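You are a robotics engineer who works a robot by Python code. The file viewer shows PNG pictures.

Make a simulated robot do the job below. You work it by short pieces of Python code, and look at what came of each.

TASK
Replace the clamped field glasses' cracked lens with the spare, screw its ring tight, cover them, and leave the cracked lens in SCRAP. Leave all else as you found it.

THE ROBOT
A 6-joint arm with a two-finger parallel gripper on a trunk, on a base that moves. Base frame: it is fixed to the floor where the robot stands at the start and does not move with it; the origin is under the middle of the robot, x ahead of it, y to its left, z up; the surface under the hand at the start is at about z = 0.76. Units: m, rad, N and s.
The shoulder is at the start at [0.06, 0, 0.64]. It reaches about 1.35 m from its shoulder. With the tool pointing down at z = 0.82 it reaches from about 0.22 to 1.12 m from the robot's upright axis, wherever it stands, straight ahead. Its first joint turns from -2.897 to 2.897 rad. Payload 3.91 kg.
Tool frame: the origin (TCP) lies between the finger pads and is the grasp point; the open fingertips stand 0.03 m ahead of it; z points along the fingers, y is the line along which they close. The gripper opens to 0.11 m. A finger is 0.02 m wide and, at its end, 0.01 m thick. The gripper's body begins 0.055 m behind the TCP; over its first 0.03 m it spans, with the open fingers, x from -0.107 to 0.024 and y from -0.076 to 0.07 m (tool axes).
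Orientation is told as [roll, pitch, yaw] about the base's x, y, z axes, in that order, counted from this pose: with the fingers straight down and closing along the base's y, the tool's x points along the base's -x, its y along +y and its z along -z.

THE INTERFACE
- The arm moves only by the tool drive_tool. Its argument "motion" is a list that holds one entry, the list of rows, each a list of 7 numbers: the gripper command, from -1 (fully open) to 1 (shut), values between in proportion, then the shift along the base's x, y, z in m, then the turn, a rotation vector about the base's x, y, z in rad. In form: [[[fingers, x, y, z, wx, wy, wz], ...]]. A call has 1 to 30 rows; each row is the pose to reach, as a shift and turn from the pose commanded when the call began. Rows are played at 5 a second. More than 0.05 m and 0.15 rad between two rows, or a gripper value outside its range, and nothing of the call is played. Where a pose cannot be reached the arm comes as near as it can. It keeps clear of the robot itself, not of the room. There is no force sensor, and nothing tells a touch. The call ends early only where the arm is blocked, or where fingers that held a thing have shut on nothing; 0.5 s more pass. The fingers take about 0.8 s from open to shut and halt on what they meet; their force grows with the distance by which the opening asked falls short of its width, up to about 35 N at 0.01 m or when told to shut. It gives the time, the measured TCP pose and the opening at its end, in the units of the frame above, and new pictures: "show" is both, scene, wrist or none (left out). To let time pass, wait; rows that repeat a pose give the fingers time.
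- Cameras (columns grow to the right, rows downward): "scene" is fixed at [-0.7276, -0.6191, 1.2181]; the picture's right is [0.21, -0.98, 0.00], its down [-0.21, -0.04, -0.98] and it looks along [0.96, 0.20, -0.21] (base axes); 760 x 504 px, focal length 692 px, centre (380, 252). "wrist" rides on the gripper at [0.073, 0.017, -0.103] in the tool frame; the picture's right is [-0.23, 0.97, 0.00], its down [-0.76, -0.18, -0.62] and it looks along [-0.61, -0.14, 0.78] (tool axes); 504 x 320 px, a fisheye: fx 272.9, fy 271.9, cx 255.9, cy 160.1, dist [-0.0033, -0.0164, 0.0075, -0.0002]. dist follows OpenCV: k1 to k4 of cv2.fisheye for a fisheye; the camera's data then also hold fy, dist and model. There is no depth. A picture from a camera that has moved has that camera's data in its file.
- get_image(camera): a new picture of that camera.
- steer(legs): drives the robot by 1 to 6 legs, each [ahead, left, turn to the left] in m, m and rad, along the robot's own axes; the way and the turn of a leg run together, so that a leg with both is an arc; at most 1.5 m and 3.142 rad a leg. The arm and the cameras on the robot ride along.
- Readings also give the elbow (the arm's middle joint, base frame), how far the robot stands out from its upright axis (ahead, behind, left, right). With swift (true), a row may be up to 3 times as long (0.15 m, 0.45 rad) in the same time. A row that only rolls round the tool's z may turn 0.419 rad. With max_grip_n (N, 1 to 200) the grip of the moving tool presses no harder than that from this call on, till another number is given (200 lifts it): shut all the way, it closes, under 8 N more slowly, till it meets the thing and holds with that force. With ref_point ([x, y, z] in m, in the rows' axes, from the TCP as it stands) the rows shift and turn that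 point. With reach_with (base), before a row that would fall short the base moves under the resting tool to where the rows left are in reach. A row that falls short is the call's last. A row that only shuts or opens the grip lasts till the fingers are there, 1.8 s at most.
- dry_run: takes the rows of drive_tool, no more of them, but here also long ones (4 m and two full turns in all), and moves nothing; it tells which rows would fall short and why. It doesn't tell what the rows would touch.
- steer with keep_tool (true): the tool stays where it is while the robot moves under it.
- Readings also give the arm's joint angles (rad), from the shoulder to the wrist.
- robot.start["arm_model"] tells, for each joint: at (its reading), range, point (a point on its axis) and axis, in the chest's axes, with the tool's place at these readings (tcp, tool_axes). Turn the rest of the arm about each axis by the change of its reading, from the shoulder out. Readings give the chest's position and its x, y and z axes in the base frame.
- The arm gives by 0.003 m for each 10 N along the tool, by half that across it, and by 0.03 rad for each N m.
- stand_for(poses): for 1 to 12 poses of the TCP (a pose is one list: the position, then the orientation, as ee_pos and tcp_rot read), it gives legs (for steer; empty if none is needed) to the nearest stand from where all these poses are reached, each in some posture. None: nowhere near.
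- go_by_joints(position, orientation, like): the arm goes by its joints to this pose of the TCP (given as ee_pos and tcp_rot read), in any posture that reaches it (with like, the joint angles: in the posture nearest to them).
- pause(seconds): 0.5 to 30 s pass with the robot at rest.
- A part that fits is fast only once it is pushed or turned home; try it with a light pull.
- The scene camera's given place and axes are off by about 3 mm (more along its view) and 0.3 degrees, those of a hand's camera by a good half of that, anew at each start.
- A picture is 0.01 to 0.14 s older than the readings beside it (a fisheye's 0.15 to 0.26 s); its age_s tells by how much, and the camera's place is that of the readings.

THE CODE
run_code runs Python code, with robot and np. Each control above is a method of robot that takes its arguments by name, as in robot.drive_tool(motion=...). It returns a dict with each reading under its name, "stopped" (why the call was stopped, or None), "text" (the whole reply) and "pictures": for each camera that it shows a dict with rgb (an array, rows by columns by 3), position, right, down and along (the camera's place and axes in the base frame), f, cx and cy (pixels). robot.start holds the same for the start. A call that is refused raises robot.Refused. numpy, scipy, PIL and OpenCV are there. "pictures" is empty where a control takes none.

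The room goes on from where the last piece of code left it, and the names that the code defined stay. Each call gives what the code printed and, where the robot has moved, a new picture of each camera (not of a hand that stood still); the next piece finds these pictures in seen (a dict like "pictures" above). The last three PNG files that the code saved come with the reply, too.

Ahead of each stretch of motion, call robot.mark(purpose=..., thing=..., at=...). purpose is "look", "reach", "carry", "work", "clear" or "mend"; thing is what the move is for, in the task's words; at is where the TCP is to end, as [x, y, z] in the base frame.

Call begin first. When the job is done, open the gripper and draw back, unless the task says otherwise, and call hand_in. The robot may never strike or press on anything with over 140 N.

Request:
begin()

```text
The code runs in /workdir/runs/start0.
time_s: 0.0
ee_pos: [0.6231, 0.0694, 1.0757]
tcp_rot: [0.001, 0.002, 0.002]
finger_gap: 0.11
joint angles: [-0.124, -0.051, 0.0, 1.616, 0.0, 1.573, 0.124]
elbow: [0.0758, 0.0011, 1.2369]
robot x, y, heading: [0.0028, -0.0011, 0.0]
stands out: [0.742, 0.305, 0.305, 0.305]
chest position: [0.0616, 0.0004, 0.6383]
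chest axes: [[1.0, 0.0, -0.0028], [0.0, 1.0, -0.0002], [0.0028, 0.0002, 1.0]]
at 0 s; pictures: scene, wrist
```

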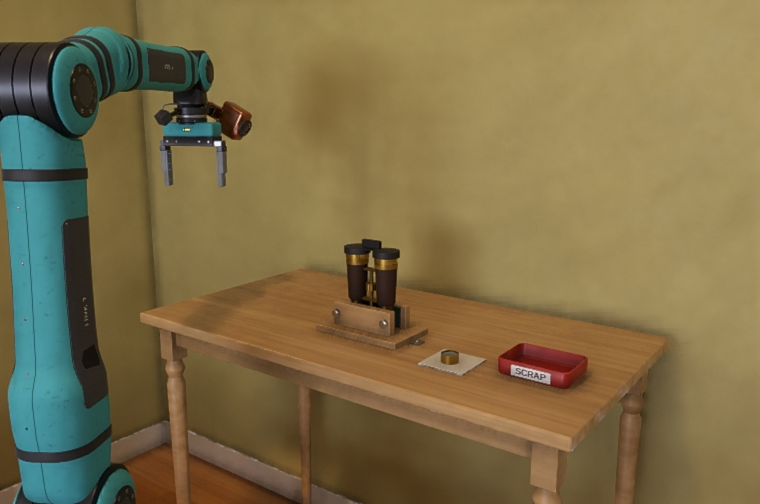

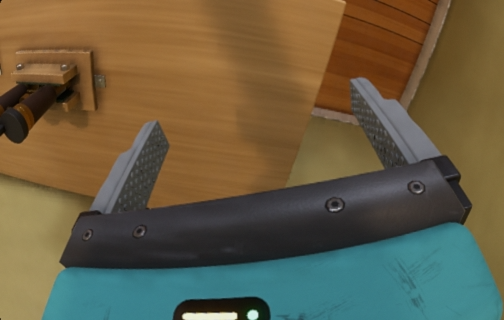

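```python
from PIL import Image
import cv2
s=robot.start
print(s.keys())
for k,v in s.items():
    if k not in('pictures',): print(k,v)
for c,p in s['pictures'].items():
    print(c,{k:v for k,v in p.items() if k!='rgb'})
def crop(p,box,k,name):
    im=Image.fromarray(p['rgb'] if isinstance(p,dict) else p).crop(box)
    im=im.resize((int(im.width*k),int(im.height*k)),Image.BICUBIC); im.save(name)
crop(s['pictures']['scene'],(300,220,450,360),7,'a.png')
crop(s['pictures']['scene'],(400,320,610,410),6,'b.png')
crop(s['pictures']['wrist'],(0,30,140,160),7,'c.png')
```

```text
dict_keys(['stopped', 'text', 'time_s', 'ee_pos', 'tcp_rot', 'finger_gap', 'joint angles', 'elbow', 'robot x, y, heading', 'stands out', 'chest position', 'chest axes', 'pictures', 'arm_model'])
stopped None
text time_s: 0.0
ee_pos: [0.6231, 0.0694, 1.0757]
tcp_rot: [0.001, 0.002, 0.002]
finger_gap: 0.11
joint angles: [-0.124, -0.051, 0.0, 1.616, 0.0, 1.573, 0.124]
elbow: [0.0758, 0.0011, 1.2369]
robot x, y, heading: [0.0028, -0.0011, 0.0]
stands out: [0.742, 0.305, 0.305, 0.305]
chest position: [0.0616, 0.0004, 0.6383]
chest axes: [[1.0, 0.0, -0.0028], [0.0, 1.0, -0.0002], [0.0028, 0.0002, 1.0]]
time_s 0.0
ee_pos [0.6231, 0.0694, 1.0757]
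tcp_rot [0.001, 0.002, 0.002]
finger_gap 0.11
joint angles [-0.124, -0.051, 0.0, 1.616, 0.0, 1.573, 0.124]
elbow [0.0758, 0.0011, 1.2369]
robot x, y, heading [0.0028, -0.0011, 0.0]
stands out [0.742, 0.305, 0.305, 0.305]
chest position [0.0616, 0.0004, 0.6383]
chest axes [[1.0, 0.0, -0.0028], [0.0, 1.0, -0.0002], [0.0028, 0.0002, 1.0]]
arm_model {'at': [-0.12479, -0.05027, 0.0, 1.61687, -0.00035, 1.57307, 0.12479], 'range': [[-2.86234, 2.86234], [-1.46608, 2.05949], [0.0, 0.0], [0.03491, 2.56563], [-2.86234, 2.86234], [-2.00713, 2.00713], [-3.00197, 3.00197]], 'point': [[-0.0014, -0.0001, -0.1493], [-0.0018, -0.0001, 0.0007], [-0.0111, -0.0013, 0.1783], [0.0129, 0.0018, 0.5951], [0.1863, 0.0235, 0.6426], [0.5555, 0.0698, 0.6451], [0.5558, 0.0698, 0.5751]], 'axis': [[0.0028, 0.0002, -1.0], [-0.1244, 0.9922, -0.0001], [0.0, 0.0, 0.0], [-0.1244, 0.9922, -0.0001], [0.9922, 0.1244, 0.0069], [-0.1244, 0.9922, -0.0004], [0.0046, 0.0002, -1.0]], 'slides': [False, False, False, False, False, False, False], 'tcp': [0.5564, 0.0698, 0.4401], 'tool_axes': [[-1.0, 0.0, -0.0046], [0.0, 1.0, 0.0002], [0.0046, 0.0002, -1.0]]}
scene {'position': array([-0.7276, -0.6191,  1.2181]), 'right': array([ 0.2088, -0.978 ,  0.    ]), 'down': array([-0.2087, -0.0446, -0.977 ]), 'along': array([ 0.9554,  0.204 , -0.2134]), 'f': 692.4, 'cx': 380.0, 'cy': 252.0, 'age_s': 0.083}
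wrist {'position': array([0.5503, 0.0868, 1.1798]), 'right': array([ 2.261e-01,  9.741e-01, -3.000e-04]), 'down': array([ 0.7619, -0.1766,  0.6231]), 'along': array([ 0.607 , -0.1412, -0.7821]), 'f': 272.9, 'cx': 255.9, 'cy': 160.1, 'fy': 271.9, 'dist': array([-0.0033, -0.0164,  0.0075, -0.0002]), 'model': 'fisheye', 'age_s': 0.19}
at 0 s; pictures: a.png, b.png, c.png
```

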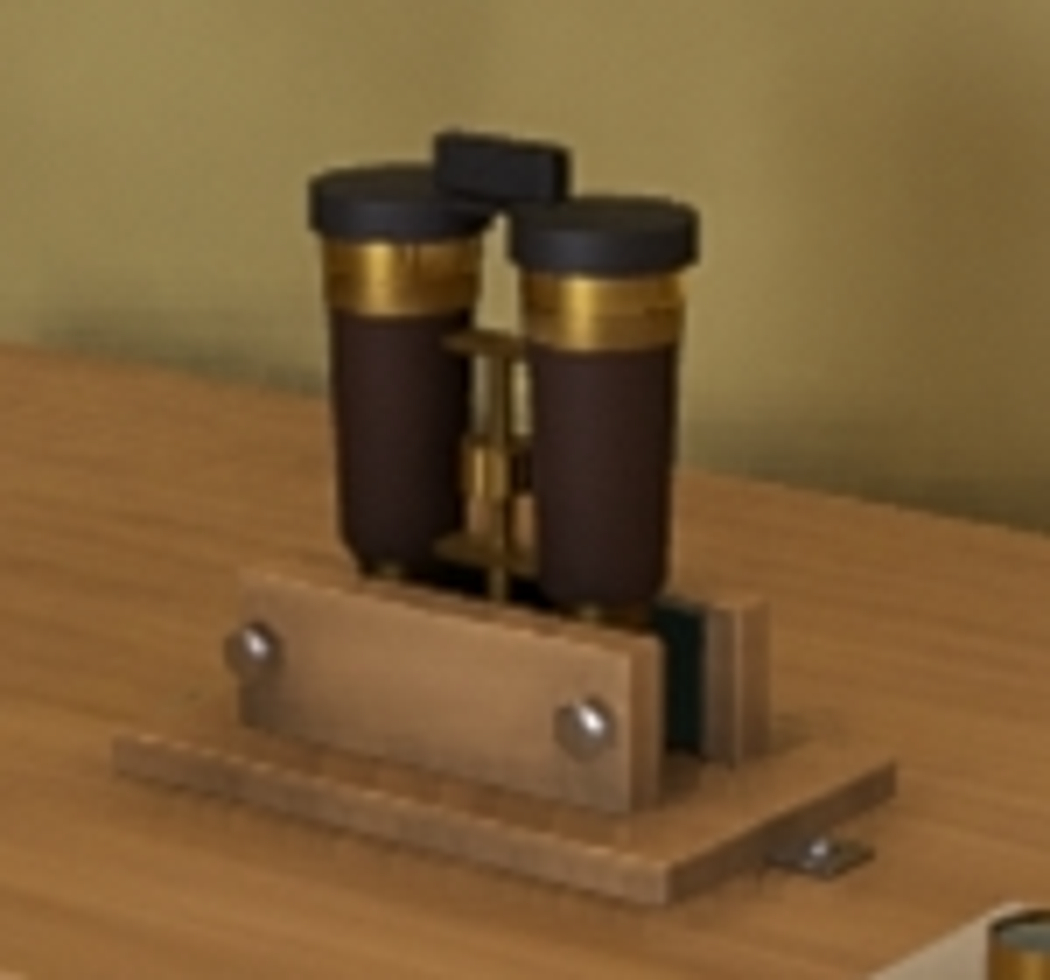

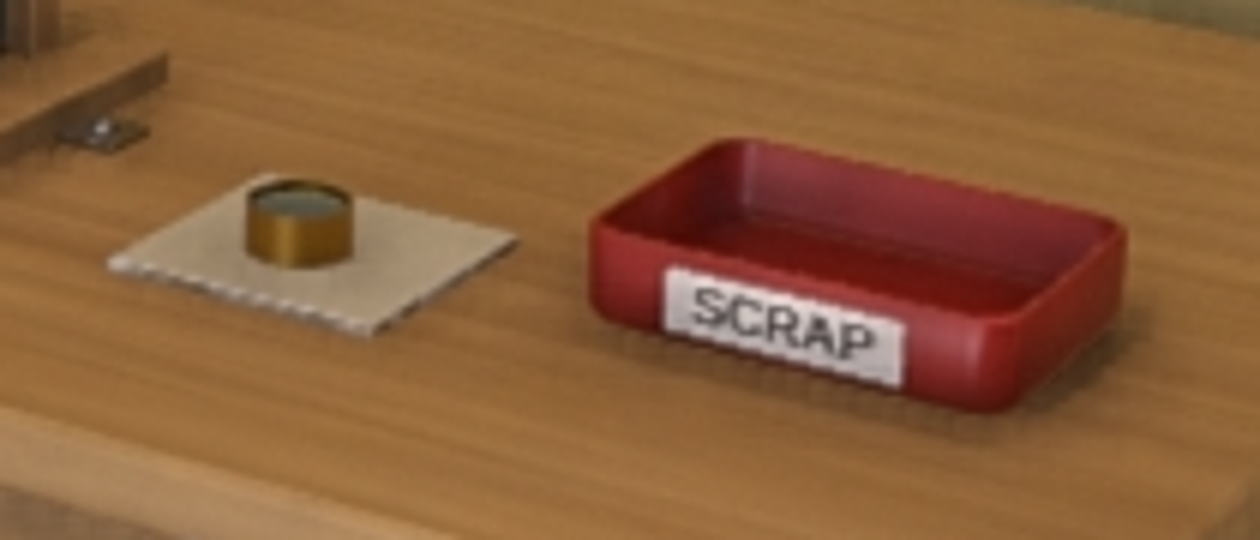

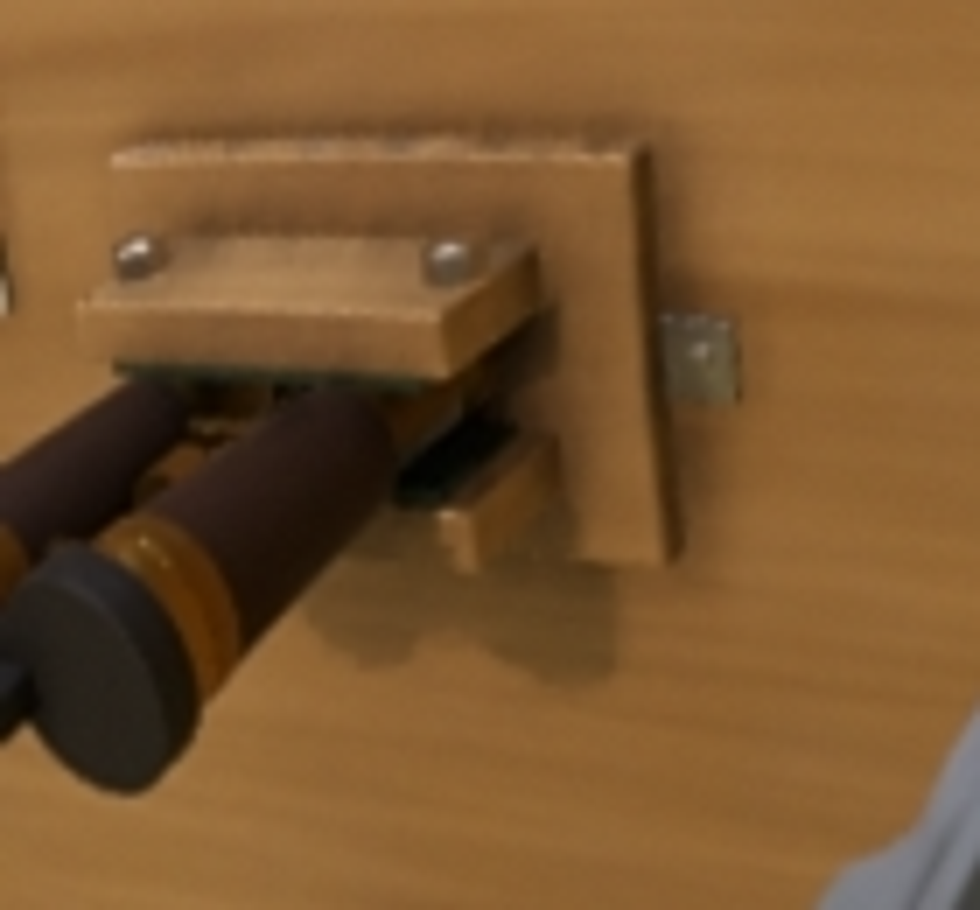

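```python
from scipy.spatial.transform import Rotation as Rot
def ray(p,u,v):
    if p.get('model')=='fisheye':
        K=np.array([[p['f'],0,p['cx']],[0,p['fy'],p['cy']],[0,0,1]])
        x=(u-p['cx'])/p['f']; y=(v-p['cy'])/p['fy']; td=np.hypot(x,y); t=td; k=p['dist']
        for i in range(20):
            t-= (t*(1+k[0]*t**2+k[1]*t**4+k[2]*t**6+k[3]*t**8)-td)/(1+3*k[0]*t**2+5*k[1]*t**4+7*k[2]*t**6+9*k[3]*t**8)
        d=np.array([np.sin(t)*x/max(td,1e-12),np.sin(t)*y/max(td,1e-12),np.cos(t)])
    else:
        d=np.array([(u-p['cx'])/p['f'],(v-p['cy'])/p['f'],1])
    w=d[0]*np.array(p['right'])+d[1]*np.array(p['down'])+d[2]*np.array(p['along'])
    return np.array(p['position']),w/np.linalg.norm(w)
def proj(p,X):
    X=np.atleast_2d(X)-np.array(p['position'])
    A=np.array([p['right'],p['down'],p['along']]).T
    c=np.linalg.solve(A,X.T).T
    if p.get('model')=='fisheye':
        r=np.hypot(c[:,0],c[:,1]); t=np.arctan2(r,c[:,2]); k=p['dist']
        td=t*(1+k[0]*t**2+k[1]*t**4+k[2]*t**6+k[3]*t**8)
        return np.c_[p['cx']+p['f']*td*c[:,0]/r,p['cy']+p['fy']*td*c[:,1]/r]
    return np.c_[p['cx']+p['f']*c[:,0]/c[:,2],p['cy']+p['f']*c[:,1]/c[:,2]]
def onz(p,u,v,z):
    o,d=ray(p,u,v); return o+d*(z-o[2])/d[2]
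def tri(obs):
    A=np.zeros((3,3));b=np.zeros(3);R=[]
    for p,u,v in obs:
        o,d=ray(p,u,v); M=np.eye(3)-np.outer(d,d); A+=M;b+=M@o;R.append((o,M))
    X=np.linalg.solve(A,b); return X,[round(np.linalg.norm(M@(X-o)),4) for o,M in R]
np.set_printoptions(precision=4,suppress=True)
S0=s['pictures']['scene'];W0=s['pictures']['wrist']
A=lambda x,y:(S0,300+x/7,220+y/7)
C=lambda x,y:(W0,x/7,30+y/7)
print('bolt L',tri([A(252,648),C(450,262)]))
print('bolt R',tri([A(584,725),C(138,257)]))
print('base corner near-left',tri([A(112,738),C(632,158)]))
print('base corner near-right',tri([A(668,872),C(112,160)]))
print('jaw top near-left',tri([A(240,572),C(442,315)]))
print('jaw top near-right',tri([A(630,652),C(80,303)]))
print('cover L',tri([A(402,185),C(85,680)]))
B=lambda x,y:(S0,400+x/6,320+y/6)
for n,q in dict(c1=(108,265),c2=(370,333),c3=(520,238),c4=(270,175),lens=(300,250),t1=(595,310),t2=(1000,410),t3=(1125,300)).items(): print(n,onz(*B(*q),0.76))
for q in [(140,314),(572,437),(668,338),(303,268)]: print(onz(S0,*q,0.76))
print(onz(W0,346,2,.76))
```

```text
bolt L (array([ 0.5749, -0.251 ,  0.7983]), [np.float64(0.0021), np.float64(0.0021)])
bolt R (array([ 0.5262, -0.3598,  0.7984]), [np.float64(0.0024), np.float64(0.0024)])
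base corner near-left (array([ 0.5749, -0.2081,  0.7678]), [np.float64(0.0021), np.float64(0.0021)])
base corner near-right (array([ 0.4941, -0.3891,  0.7684]), [np.float64(0.0014), np.float64(0.0014)])
jaw top near-left (array([ 0.5847, -0.2444,  0.8176]), [np.float64(0.0014), np.float64(0.0014)])
jaw top near-right (array([ 0.5283, -0.371 ,  0.8182]), [np.float64(0.0006), np.float64(0.0006)])
cover L (array([ 0.6019, -0.2892,  0.9314]), [np.float64(0.001), np.float64(0.001)])
c1 [ 0.4224 -0.4427  0.76  ]
c2 [ 0.3865 -0.5237  0.76  ]
c3 [ 0.4701 -0.5609  0.76  ]
c4 [ 0.5084 -0.4807  0.76  ]
lens [ 0.4464 -0.4971  0.76  ]
t1 [ 0.4172 -0.5856  0.76  ]
t2 [ 0.3682 -0.6964  0.76  ]
t3 [ 0.457  -0.7357  0.76  ]
[0.5884 0.2015 0.76  ]
[ 0.197  -0.6955  0.76  ]
[ 0.6632 -0.9042  0.76  ]
[ 1.0727 -0.0139  0.76  ]
[0.6089 0.2125 0.76  ]
at 0 s; pictures: none, as the robot has not moved
```

```python
for z in (0.930,0.933):
    print(z,onz(*A(402,185),z),onz(*A(604,215),z))
ang=np.radians(-24.1); nrm=np.array([np.cos(ang),np.sin(ang),0]); lin=np.array([-np.sin(ang),np.cos(ang),0])
def onplane(p,u,v,P,n):
    o,d=ray(p,u,v); return o+d*((P-o)@n)/(d@n)
P=np.array([0.6019,-0.2892,0.9314])
for q in [(402,185),(604,215),(442,133),(563,148),(442,190),(563,205)]: print(q,onplane(*A(*q),P,nrm))
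R0=np.diag([-1.,1,-1])
def Rt(rpy): return Rot.from_euler('xyz',rpy)
cmd={'p':np.array(s['ee_pos']),'R':Rt(s['tcp_rot']),'g':-1.0}
def gv(w): return float(np.clip(1-2*w/0.11,-1,1))
def rows_for(wps,step=0.04,rstep=0.13):
    """wps: list of (pos,yaw or Rot,grip[,step]); returns absolute rows"""
    p,R,g=cmd['p'],cmd['R'],cmd['g']; out=[]
    for w in wps:
        p2=np.array(w[0],float); R2=w[1] if isinstance(w[1],Rot) else Rt([0,0,w[1]]); g2=g if w[2] is None else w[2]
        st=w[3] if len(w)>3 else step
        rv=(R2*R.inv()).as_rotvec()
        n=int(max(1,np.ceil(np.linalg.norm(p2-p)/st-1e-9),np.ceil(np.linalg.norm(rv)/rstep-1e-9)))
        for i in range(1,n+1):
            t=i/n; out.append((p+(p2-p)*t,Rot.from_rotvec(rv*t)*R,g+(g2-g)*t))
        p,R,g=p2,R2,g2
    return out
def rel(rows):
    return [[float(g)]+list(map(float,p-cmd['p']))+list(map(float,(R*cmd['R'].inv()).as_rotvec())) for p,R,g in rows]
for yaw in (ang+np.pi/2,ang-np.pi/2):
    rows=rows_for([([0.588,-0.32,1.02],yaw,gv(0.05))])
    print(len(rows),robot.dry_run(motion=[rel(rows)])['text'])
```

```text
0.93 [ 0.6044 -0.288   0.93  ] [ 0.5764 -0.3533  0.93  ]
0.933 [ 0.5905 -0.2914  0.933 ] [ 0.5628 -0.3561  0.933 ]
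(402, 185) [ 0.6022 -0.2885  0.9305]
(604, 215) [ 0.5729 -0.354   0.9308]
(442, 133) [ 0.5962 -0.3019  0.9475]
(563, 148) [ 0.5787 -0.341   0.9482]
(442, 190) [ 0.5963 -0.3018  0.9308]
(563, 205) [ 0.5787 -0.341   0.9318]
10 every row is in reach
16 every row is in reach
at 0 s; pictures: scene, wrist
```

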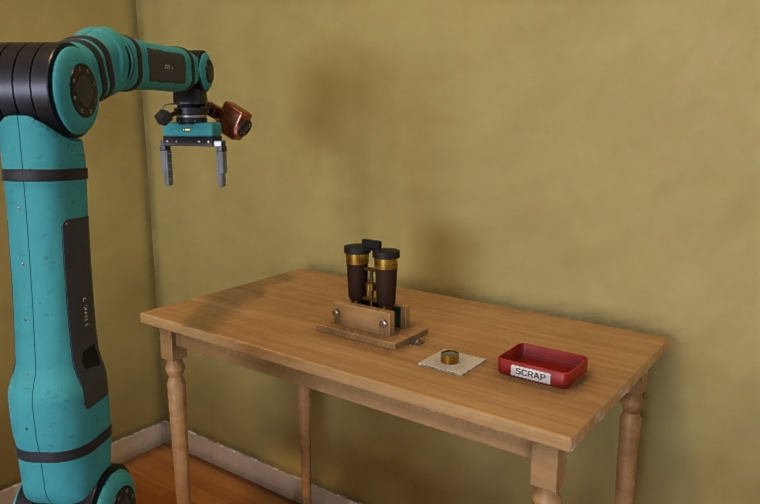

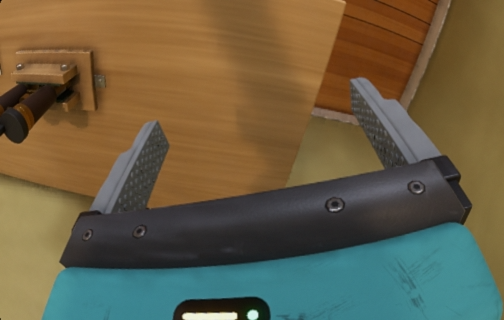

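```python
log=[]
def play(rows,show='both',**kw):
    r=None
    for i in range(0,len(rows),30):
        ch=rows[i:i+30]
        last=i+30>=len(rows)
        a=dict(motion=[rel(ch)],**kw)
        if last and show!='none': a['show']=show
        r=robot.drive_tool(**a)
        cmd['p'],cmd['R'],cmd['g']=ch[-1]
        log.append(r)
        print('t',r['time_s'],'pos',r['ee_pos'],'rot',r['tcp_rot'],'gap',r['finger_gap'],'| cmd',cmd['p'],cmd['R'].as_euler('xyz'),'q',r['joint angles'],'stop',r['stopped'])
        if r['stopped']:
            print(r['text']); raise RuntimeError('stopped')
    return r
def go(wps,show='both',step=0.04,rstep=0.13,**kw): return play(rows_for(wps,step,rstep),show,**kw)
yawC=ang-np.pi/2
robot.mark(purpose='reach',thing='cover of the field glasses',at=[0.588,-0.321,0.964])
r=go([([0.590,-0.316,1.015],yawC,gv(0.05))])
W1=r['pictures']['wrist'];S1=r['pictures']['scene']
crop(W1,(0,0,504,320),3,'a.png')
```

```text
t 4.5 pos [0.5893, -0.315, 1.0161] rot [-0.002, -0.001, -1.989] gap 0.0501 | cmd [ 0.59  -0.316  1.015] [ 0.      0.     -1.9914] q [0.538, 0.03, 0.0, 1.637, 0.0, 1.475, 1.452] stop None
at 4 s; pictures: scene, wrist, a.png
```

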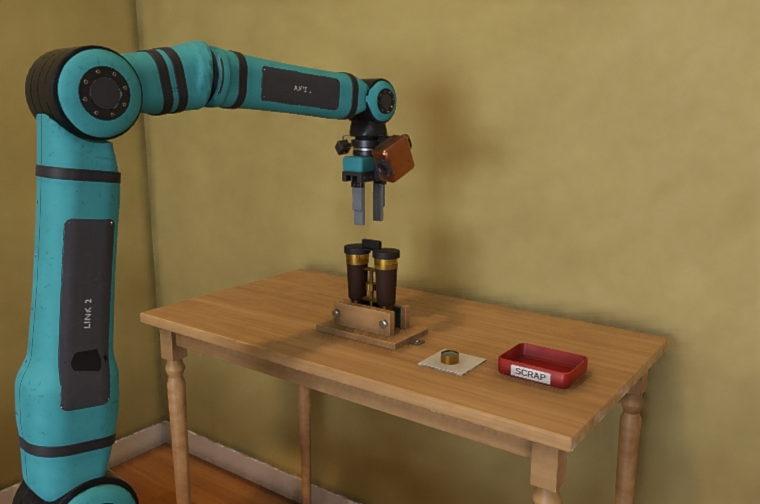

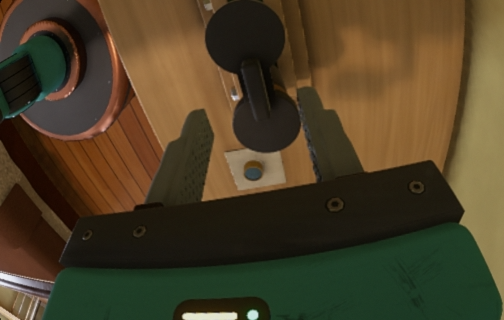

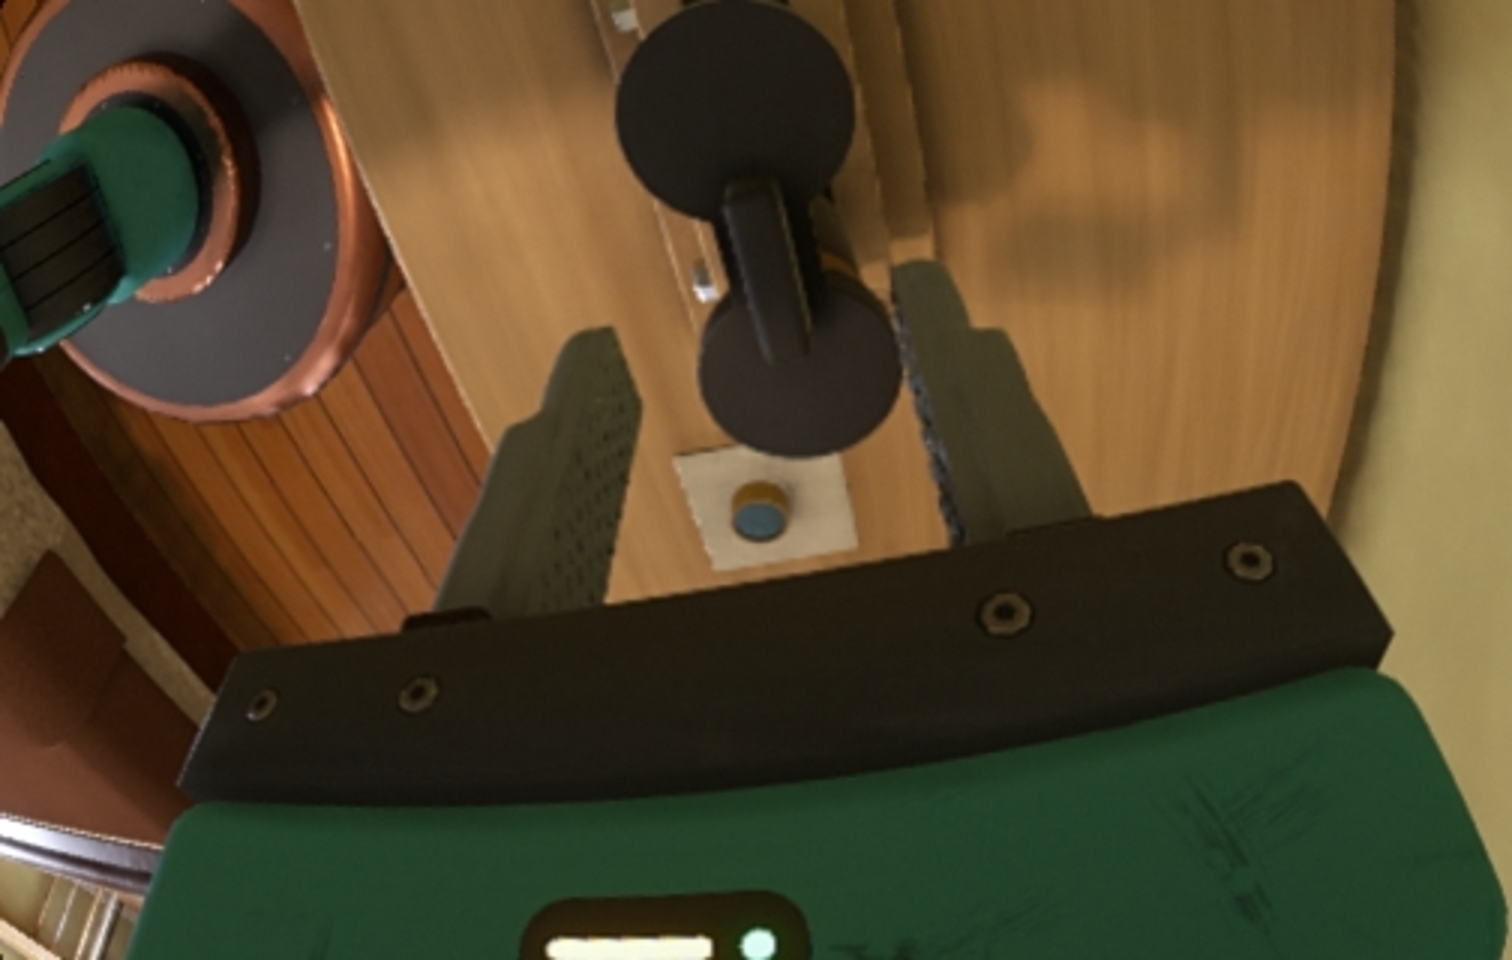

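```python
from scipy.ndimage import map_coordinates, gaussian_filter
from scipy.optimize import least_squares
from PIL import ImageDraw
def circ(c,r,a0=0,a1=360,n=72):
    a=np.radians(np.linspace(a0,a1,n)); return np.c_[c[0]+r*np.cos(a),c[1]+r*np.sin(a),np.full(n,c[2])]
def edges(p,pts,w=4,thr=4,sign=0):
    im=p['rgb'].astype(float); uv=proj(p,pts); t=np.gradient(uv,axis=0); t/=np.linalg.norm(t,axis=1)[:,None]; n=np.c_[t[:,1],-t[:,0]]
    if np.mean(np.sum(n*(uv-uv.mean(0)),1))<0: n=-n
    ss=np.arange(-w-1,w+1.01,0.1); out=[]
    for q,nn,tt in zip(uv,n,t):
        if not(w<q[0]<im.shape[1]-w and w<q[1]<im.shape[0]-w): continue
        prof=0
        for dt in (-1,0,1):
            xy=q+np.outer(ss,nn)+dt*tt-0.5
            prof=prof+np.array([map_coordinates(im[:,:,c],[xy[:,1],xy[:,0]],order=1) for c in range(3)])/3
        d=(prof[:,20:]-prof[:,:-20])/2
        g=np.linalg.norm(d,axis=0) if sign==0 else sign*d.sum(0)/1.7
        g=gaussian_filter(g,3); i=np.argmax(g)
        if g[i]>thr and 0<i<len(g)-1: out.append(q+nn*ss[i+10])
    return np.array(out)
def fitc(p,uv,z,r=None):
    X=np.array([onz(p,u,v,z) for u,v in uv])
    f=lambda a:np.hypot(X[:,0]-a[0],X[:,1]-a[1])-(a[2] if r is None else r)
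    A_=np.c_[2*X[:,:2],np.ones(len(X))];b=(X[:,:2]**2).sum(1);k=np.linalg.lstsq(A_,b,rcond=None)[0]
    o=least_squares(f,[k[0],k[1],np.sqrt(k[2]+k[0]**2+k[1]**2)],loss='cauchy',f_scale=0.0003)
    return o.x,np.median(abs(o.fun))
def overlay(p,box,k,name,curves=(),pts=(),gain=1.0,gamma=1.0):
    rgb=np.clip(255*(p['rgb']/255.*gain)**gamma,0,255).astype(np.uint8)
    im=Image.fromarray(rgb).crop(box); im=im.resize((im.width*k,im.height*k),Image.BICUBIC); d=ImageDraw.Draw(im)
    for c in curves:
        uv=(proj(p,c)-box[:2])*k
        if len(uv)>1: d.line([tuple(x) for x in uv],fill=(0,255,0))
        else: d.ellipse([uv[0][0]-3,uv[0][1]-3,uv[0][0]+3,uv[0][1]+3],outline=(0,255,255))
    for q in pts:
        q=(np.array(q)-box[:2])*k; d.ellipse([q[0]-1.5,q[1]-1.5,q[0]+1.5,q[1]+1.5],fill=(255,0,0))
    im.save(name)
z=0.931
cL=onz(W1,735/3,112/3,z);cR=onz(W1,800/3,368/3,z);print(cL,cR)
eL=edges(W1,circ(cL,0.0265),w=5,sign=1);eR=edges(W1,circ(cR,0.0265,-215,-15),w=5,sign=1)
for z in (0.928,0.931,0.934):
    a=fitc(W1,eL,z);b=fitc(W1,eR,z);d=a[0][:2]-b[0][:2]
    print(z,a,b,np.linalg.norm(d),np.degrees(np.arctan2(d[0],d[1])),(a[0]+b[0])/2)
z=0.931;a=fitc(W1,eL,z)[0];b=fitc(W1,eR,z)[0]
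cv=[circ([a[0],a[1],z],a[2]),circ([b[0],b[1],z],b[2])]
overlay(W1,(180,0,330,200),5,'a.png',cv,list(eL)+list(eR),gamma=0.6)
overlay(S1,(330,170,420,280),9,'b.png',cv,gamma=0.7)
overlay(W0,(0,90,60,150),12,'c.png',cv,gamma=0.7)
```

```text
[ 0.6027 -0.285   0.931 ] [ 0.5736 -0.3502  0.931 ]
0.928 (array([ 0.6016, -0.2862,  0.0282]), np.float64(5.798819316373341e-05)) (array([ 0.571 , -0.3542,  0.0281]), np.float64(6.950523556150008e-05)) 0.0745948456095782 24.21910821811163 [ 0.5863 -0.3202  0.0282]
0.931 (array([ 0.6021, -0.2857,  0.0278]), np.float64(5.697511201927831e-05)) (array([ 0.572 , -0.3527,  0.0276]), np.float64(6.832214421303821e-05)) 0.07342858316844471 24.219316175781685 [ 0.587  -0.3192  0.0277]
0.934 (array([ 0.6026, -0.2852,  0.0274]), np.float64(5.6169275647713e-05)) (array([ 0.573 , -0.3511,  0.0272]), np.float64(6.714029765729317e-05)) 0.07226231286643744 24.21952914057148 [ 0.5878 -0.3182  0.0273]
at 4 s; pictures: a.png, b.png, c.png
```

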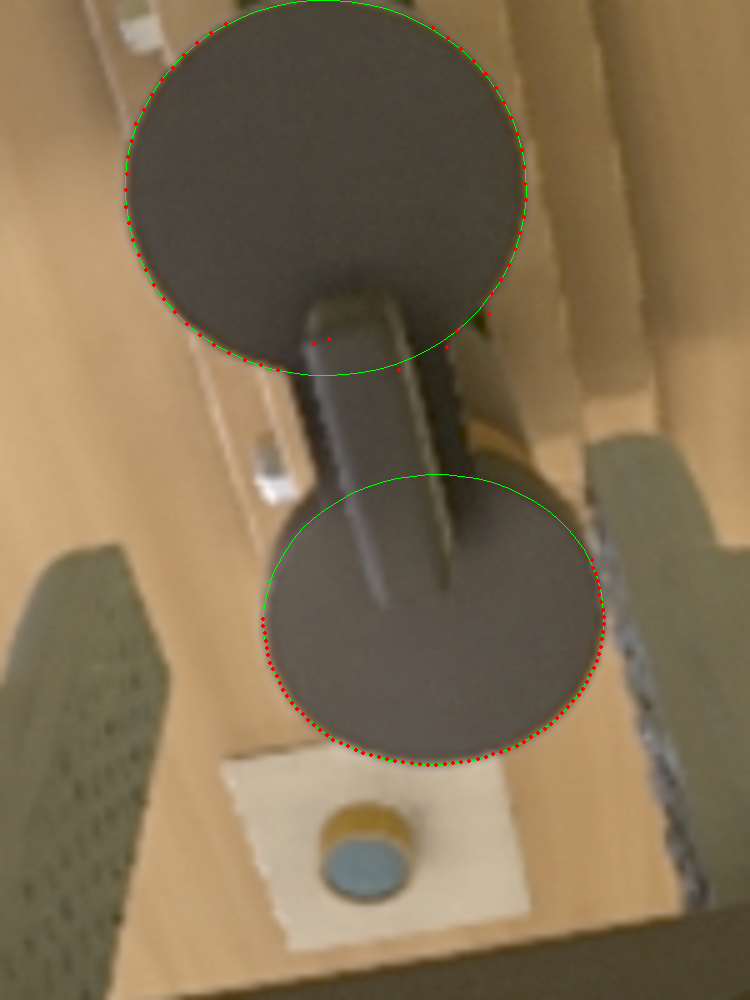

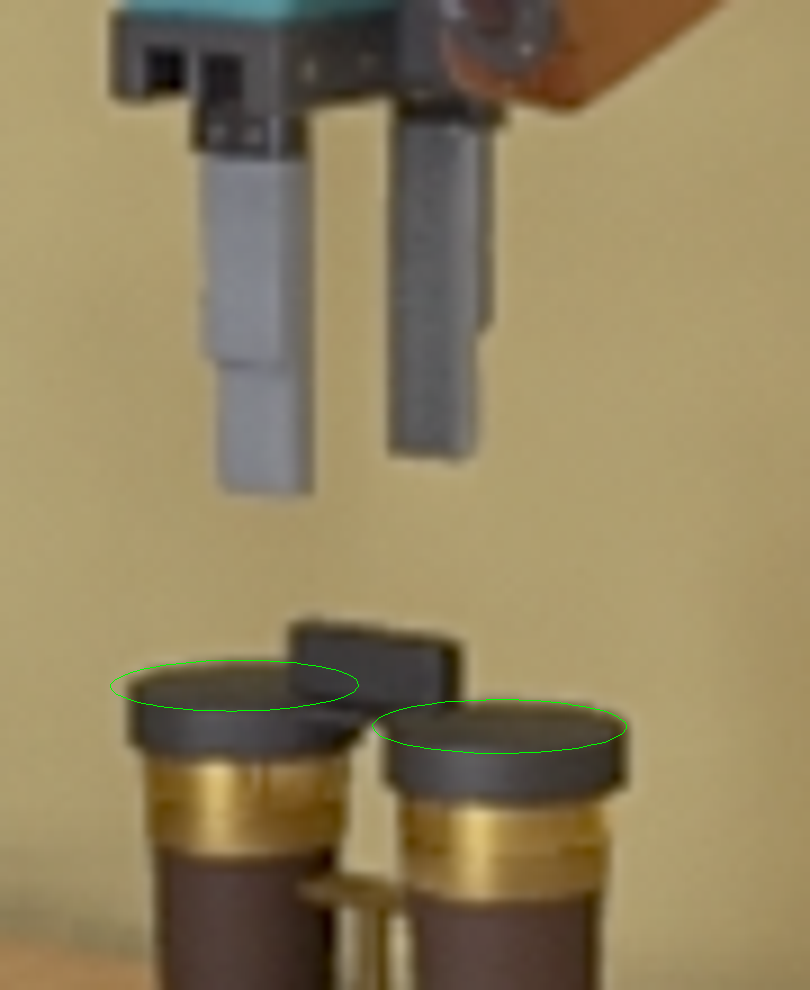

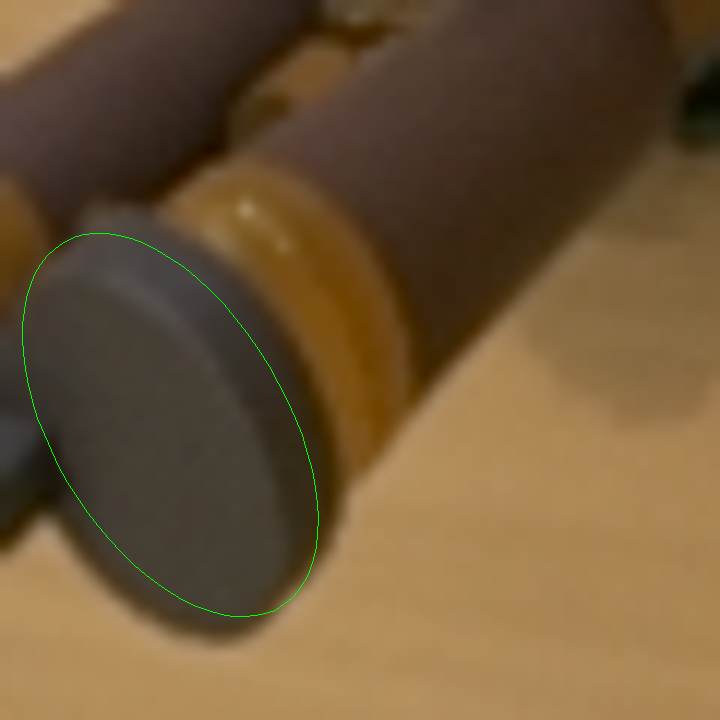

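```python
def toolT(r): return np.array(r['ee_pos']),Rt(r['tcp_rot']).as_matrix()@R0
def tips(r):
    p,R=toolT(r); g=r['finger_gap']/2; o=[]
    for sg in(1,-1):
        q=np.array([[.01,sg*g,.03],[-.01,sg*g,.03],[-.01,sg*(g+.01),.03],[.01,sg*(g+.01),.03],[.01,sg*g,.03],[.01,sg*g,-.04],[-.01,sg*g,-.04],[-.01,sg*g,.03]])
        qq=np.concatenate([np.linspace(q[i],q[i+1],6) for i in range(len(q)-1)])
        o.append(p+qq@R.T)
    return o
r1=r
overlay(S1,(330,170,420,280),9,'b.png',tips(r1),gamma=0.7)
overlay(W1,(130,60,390,230),5,'a.png',tips(r1),gamma=0.6)
overlay(W0,(70,60,450,230),4,'c.png',tips(s),gamma=0.7)
p,R=toolT(r1);print(R.T@(W1['position']-p),R.T@W1['right'],R.T@W1['down'],R.T@W1['along'])
p,R=toolT(s);print(R.T@(W0['position']-p),R.T@W0['right'],R.T@W0['down'],R.T@W0['along'])
```

```text
[ 0.0722  0.0177 -0.1039] [-0.2278  0.9736  0.0029] [-0.7626 -0.1766 -0.6223] [-0.6054 -0.144   0.7828]
[ 0.073   0.0176 -0.1039] [-0.228   0.9736  0.0008] [-0.7603 -0.1775 -0.6248] [-0.6083 -0.1432  0.7807]
at 4 s; pictures: b.png, a.png, c.png
```

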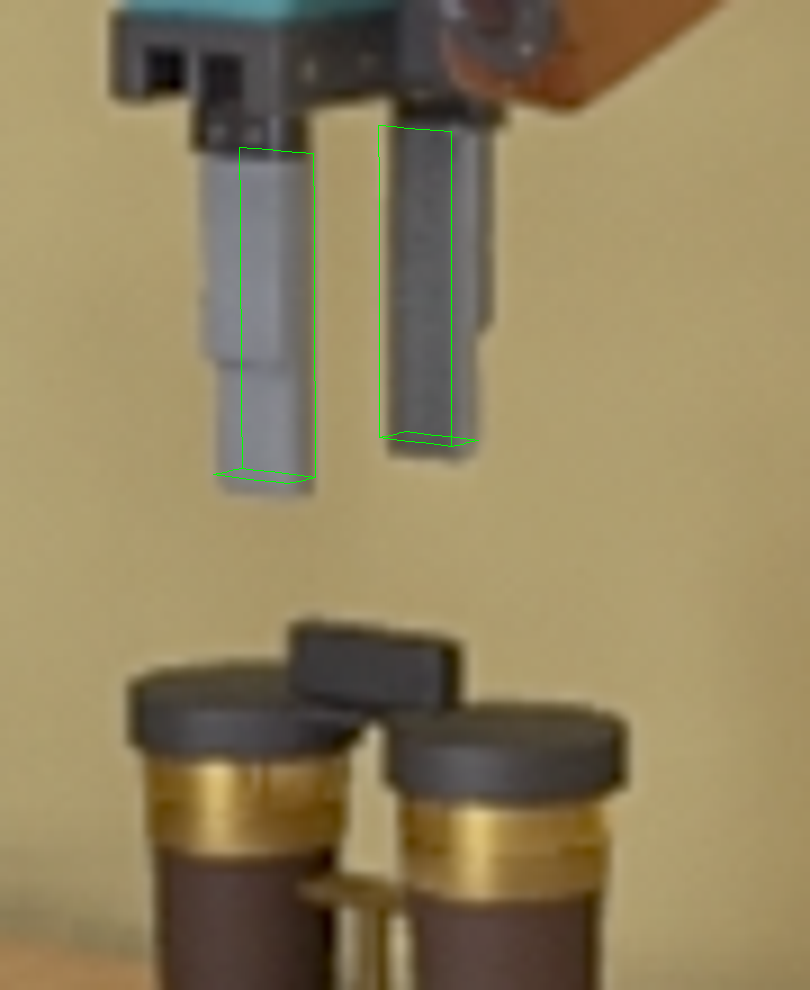

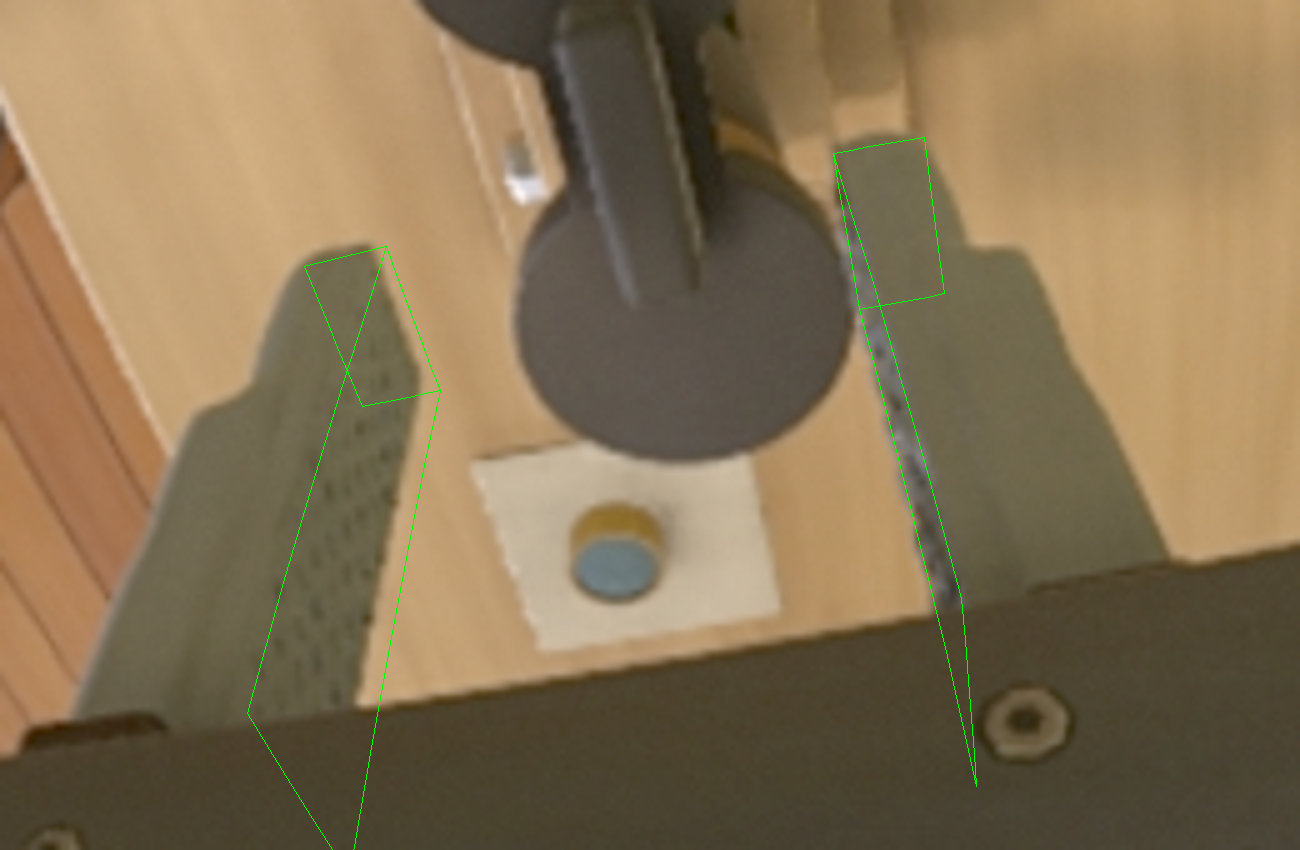

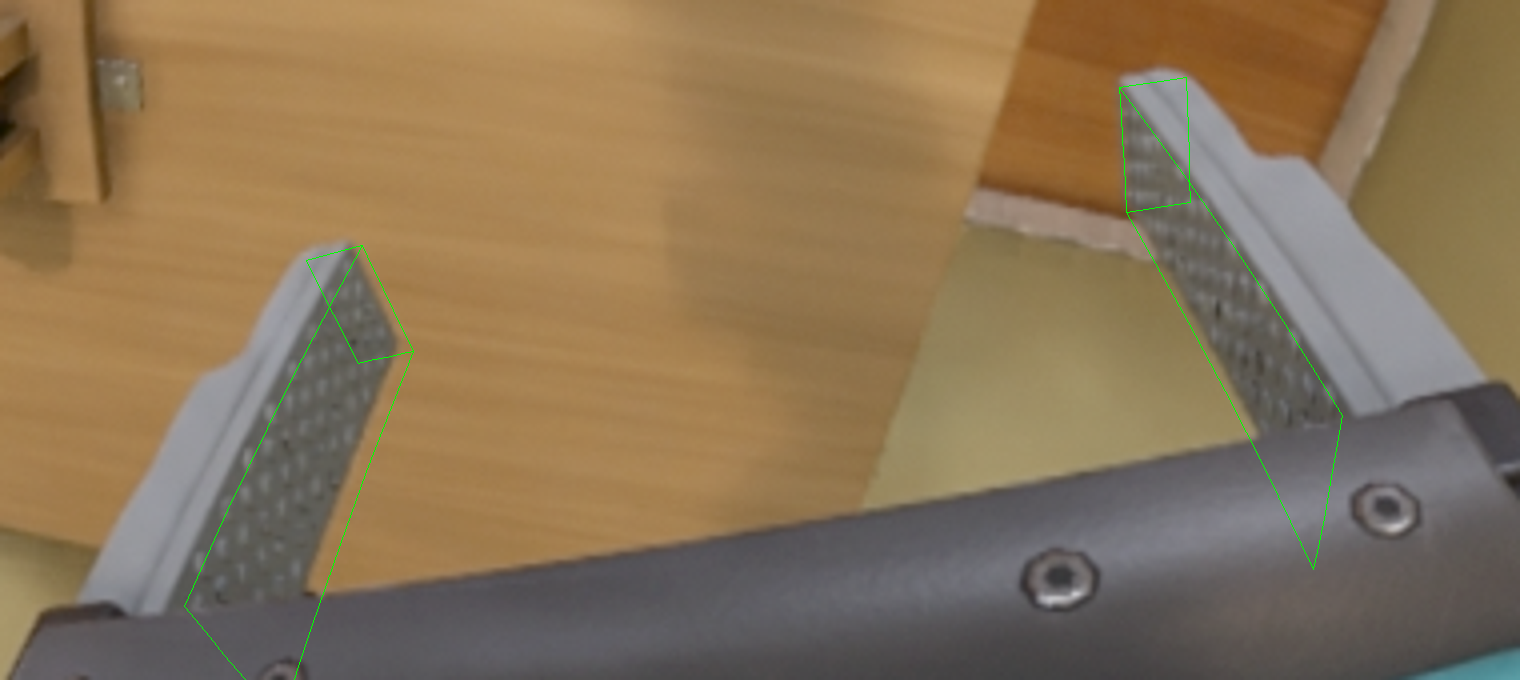

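```python
ang=np.radians(-24.2); nrm=np.array([np.cos(ang),np.sin(ang),0]); lin=np.array([-np.sin(ang),np.cos(ang),0]); yawC=ang-np.pi/2
robot.mark(purpose='reach',thing='cover of the field glasses',at=[0.588,-0.3205,0.9665])
r2=r=go([([0.588,-0.3205,0.985],yawC,gv(0.038),0.02),([0.588,-0.3205,0.9665],yawC,gv(0.03),0.01)])
W2=r['pictures']['wrist'];S2=r['pictures']['scene']
z=0.934;a=fitc(W1,eL,z)[0];b=fitc(W1,eR,z)[0]
cv=[circ([a[0],a[1],z],a[2]),circ([b[0],b[1],z],b[2])]
overlay(W2,(130,0,390,230),5,'a.png',cv+tips(r),gamma=0.6)
overlay(S2,(330,190,420,290),9,'b.png',gamma=0.7)
p,R=toolT(r);print(R.T@(W2['position']-p),R.T@W2['right'],R.T@W2['down'],R.T@W2['along'])
```

```text
t 5.8 pos [0.5868, -0.3201, 0.9685] rot [-0.006, 0.001, -1.997] gap 0.0301 | cmd [ 0.588  -0.3205  0.9665] [ 0.      0.     -1.9932] q [0.548, 0.037, 0.0, 1.719, 0.002, 1.389, 1.449] stop None
[ 0.0727  0.0187 -0.1039] [-0.2259  0.9741  0.0024] [-0.7625 -0.1753 -0.6229] [-0.6064 -0.1426  0.7824]
at 6 s; pictures: scene, wrist, a.png, b.png
```

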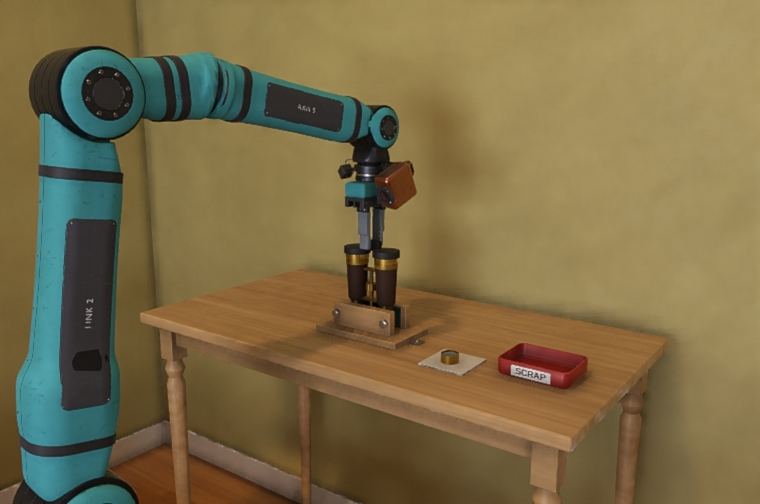

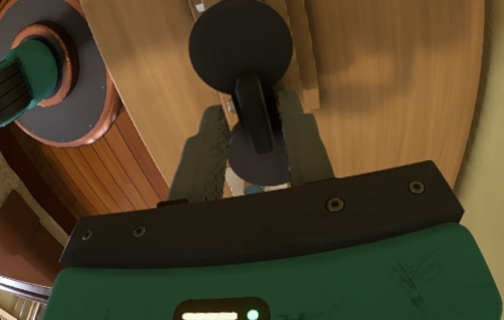

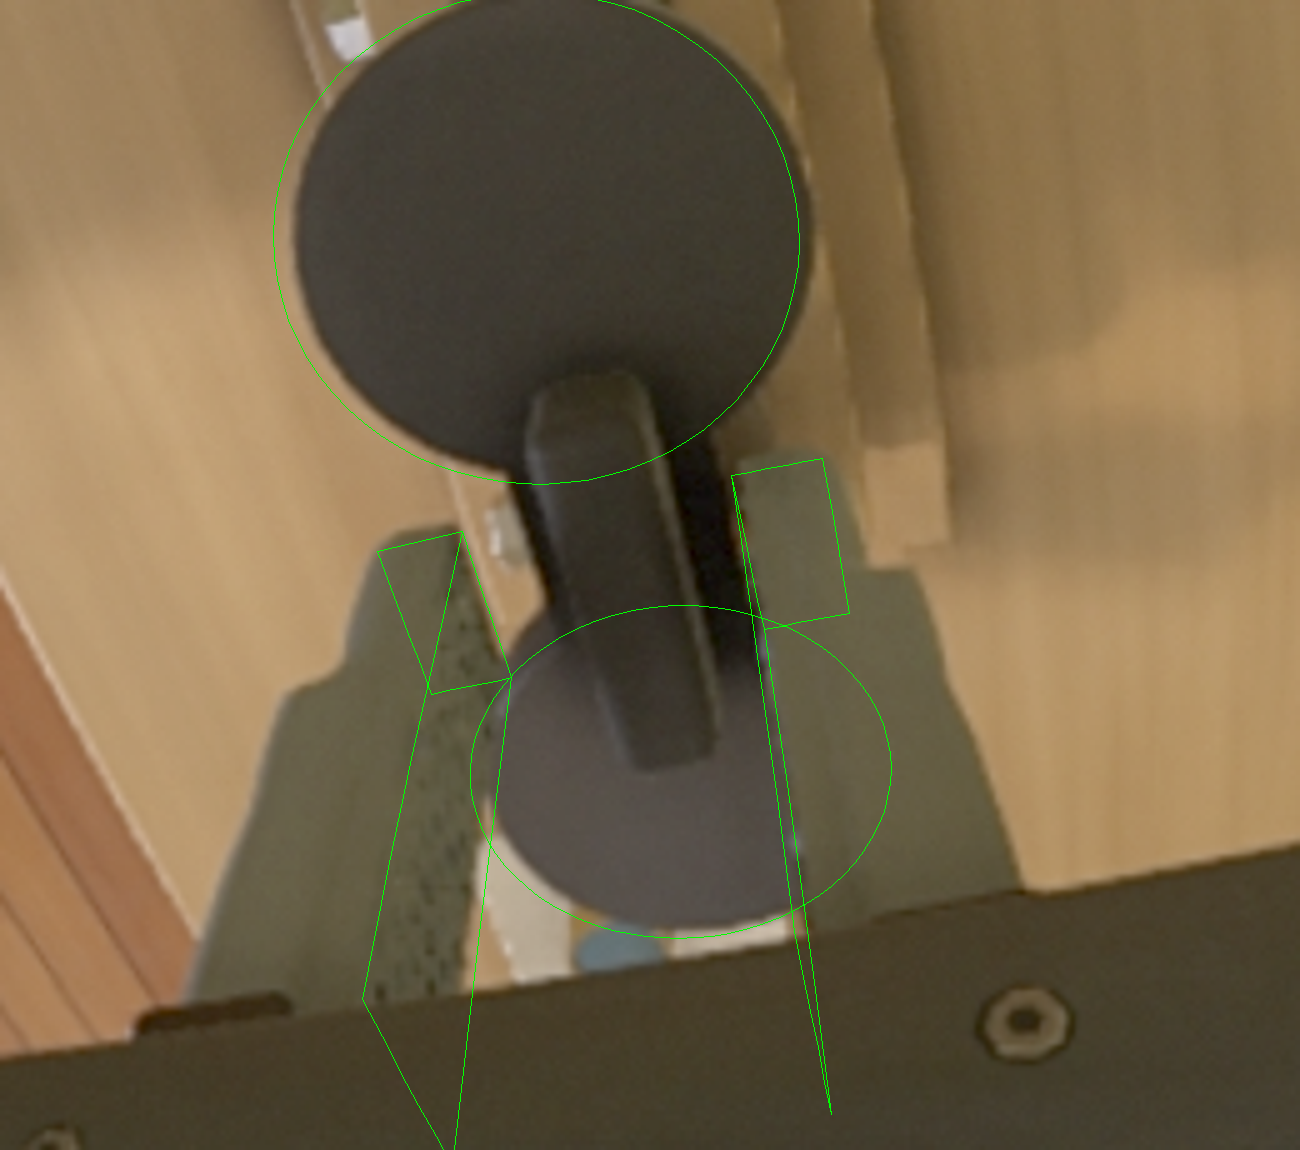

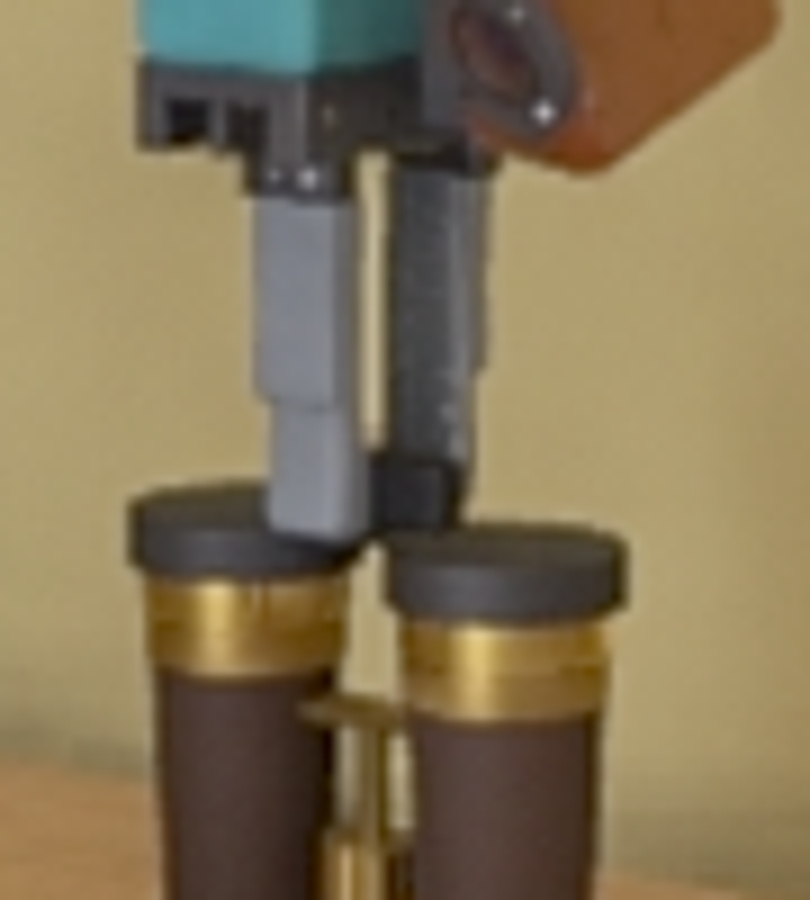

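```python
def cam_in_tool(rs):
    P=[];Rs=[]
    for r in rs:
        if 'wrist' not in r['pictures']: continue
        W=r['pictures']['wrist'];p,R=toolT(r);P.append(R.T@(W['position']-p));Rs.append(R.T@np.array([W['right'],W['down'],W['along']]).T)
    return np.mean(P,0),Rot.from_matrix(Rs).mean().as_matrix()
ct,cR_=cam_in_tool([s,r1,r2]); ct=np.array([0.073,0.0173,-0.1033])
def camAt(W,p,R):
    """R: Rot (rpy sense)"""
    M=R.as_matrix()@R0; A_=M@cR_; d=dict(W); d.update(position=np.array(p)+M@ct,right=A_[:,0],down=A_[:,1],along=A_[:,2]); return d
V1=camAt(W1,[0.590,-0.316,1.015],Rt([0,0,-1.9914]));V2=camAt(W2,cmd['p'],cmd['R'])
print(V1['position']-W1['position'],V2['position']-W2['position'])
z=0.934
eL2=edges(W2,circ(onz(W2,240.5,46,z),0.027),w=5,sign=1)
for z in (0.928,0.931,0.934,0.937):
    print(z,'cmd',fitc(V1,eL,z)[0],fitc(V2,eL2,z)[0],'read',fitc(W1,eL,z)[0],fitc(W2,eL2,z)[0])
for i in range(3):
    g=robot.get_image(camera='wrist'); W=g['pictures']['wrist']; print(g['text'][:200],W['position'],W['along'])
    e=edges(W,circ(onz(W2,240.5,46,z),0.027),w=5,sign=1); print(fitc(V2,e,0.934))
```

```text
[ 0.0006 -0.0002 -0.0016] [-0.0007  0.001  -0.0026]
0.928 cmd [ 0.6028 -0.2864  0.028 ] [ 0.6036 -0.2864  0.0277] read [ 0.6016 -0.2862  0.0282] [ 0.6029 -0.2872  0.0282]
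0.931 cmd [ 0.6033 -0.2859  0.0276] [ 0.6042 -0.2859  0.0271] read [ 0.6021 -0.2857  0.0278] [ 0.6036 -0.2867  0.0277]
0.934 cmd [ 0.6038 -0.2854  0.0271] [ 0.6049 -0.2854  0.0265] read [ 0.6026 -0.2852  0.0274] [ 0.6042 -0.2862  0.0271]
0.937 cmd [ 0.6043 -0.285   0.0267] [ 0.6055 -0.2848  0.026 ] read [ 0.6031 -0.2848  0.0269] [ 0.6049 -0.2856  0.0265]
taken [ 0.6344 -0.262   1.0724] [-0.3845 -0.4905 -0.7821]
(array([ 0.6049, -0.2853,  0.0265]), np.float64(4.515097524749462e-05))
taken [ 0.6344 -0.262   1.0724] [-0.3845 -0.4905 -0.7821]
(array([ 0.6049, -0.2853,  0.0265]), np.float64(4.275596107166865e-05))
taken [ 0.6344 -0.262   1.0724] [-0.3845 -0.4905 -0.7821]
(array([ 0.6049, -0.2853,  0.0265]), np.float64(4.842528938285226e-05))
at 6 s; pictures: none, as the robot has not moved
```

```python
def avg(cam,n=6):
    ps=[robot.get_image(camera=cam)['pictures'][cam] for i in range(n)]
    d=dict(ps[-1]); d['rgb']=np.mean([q['rgb'] for q in ps],0); return d
S2=avg('scene')
def sc(S,dx=0.3,dy=1.4):
    d=dict(S); d['cx']=380+dx; d['cy']=252+dy; return d
z=0.934;c=np.array([0.5893,-0.3200,z])
cv=[circ(c+lin*0.036,0.0268),circ(c-lin*0.036,0.0268),np.array([c+lin*.02+[0,0,.017],c-lin*.02+[0,0,.017]])]
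overlay(sc(S2),(335,215,410,280),14,'b.png',cv+tips(r2),gamma=0.6)
overlay(sc(S1),(335,215,410,280),14,'a.png',cv+tips(r1),gamma=0.6)
overlay(sc(S0),(150,135,240,195),14,'c.png',tips(s),gamma=0.6)
```

```text
at 6 s; pictures: b.png, a.png, c.png
```

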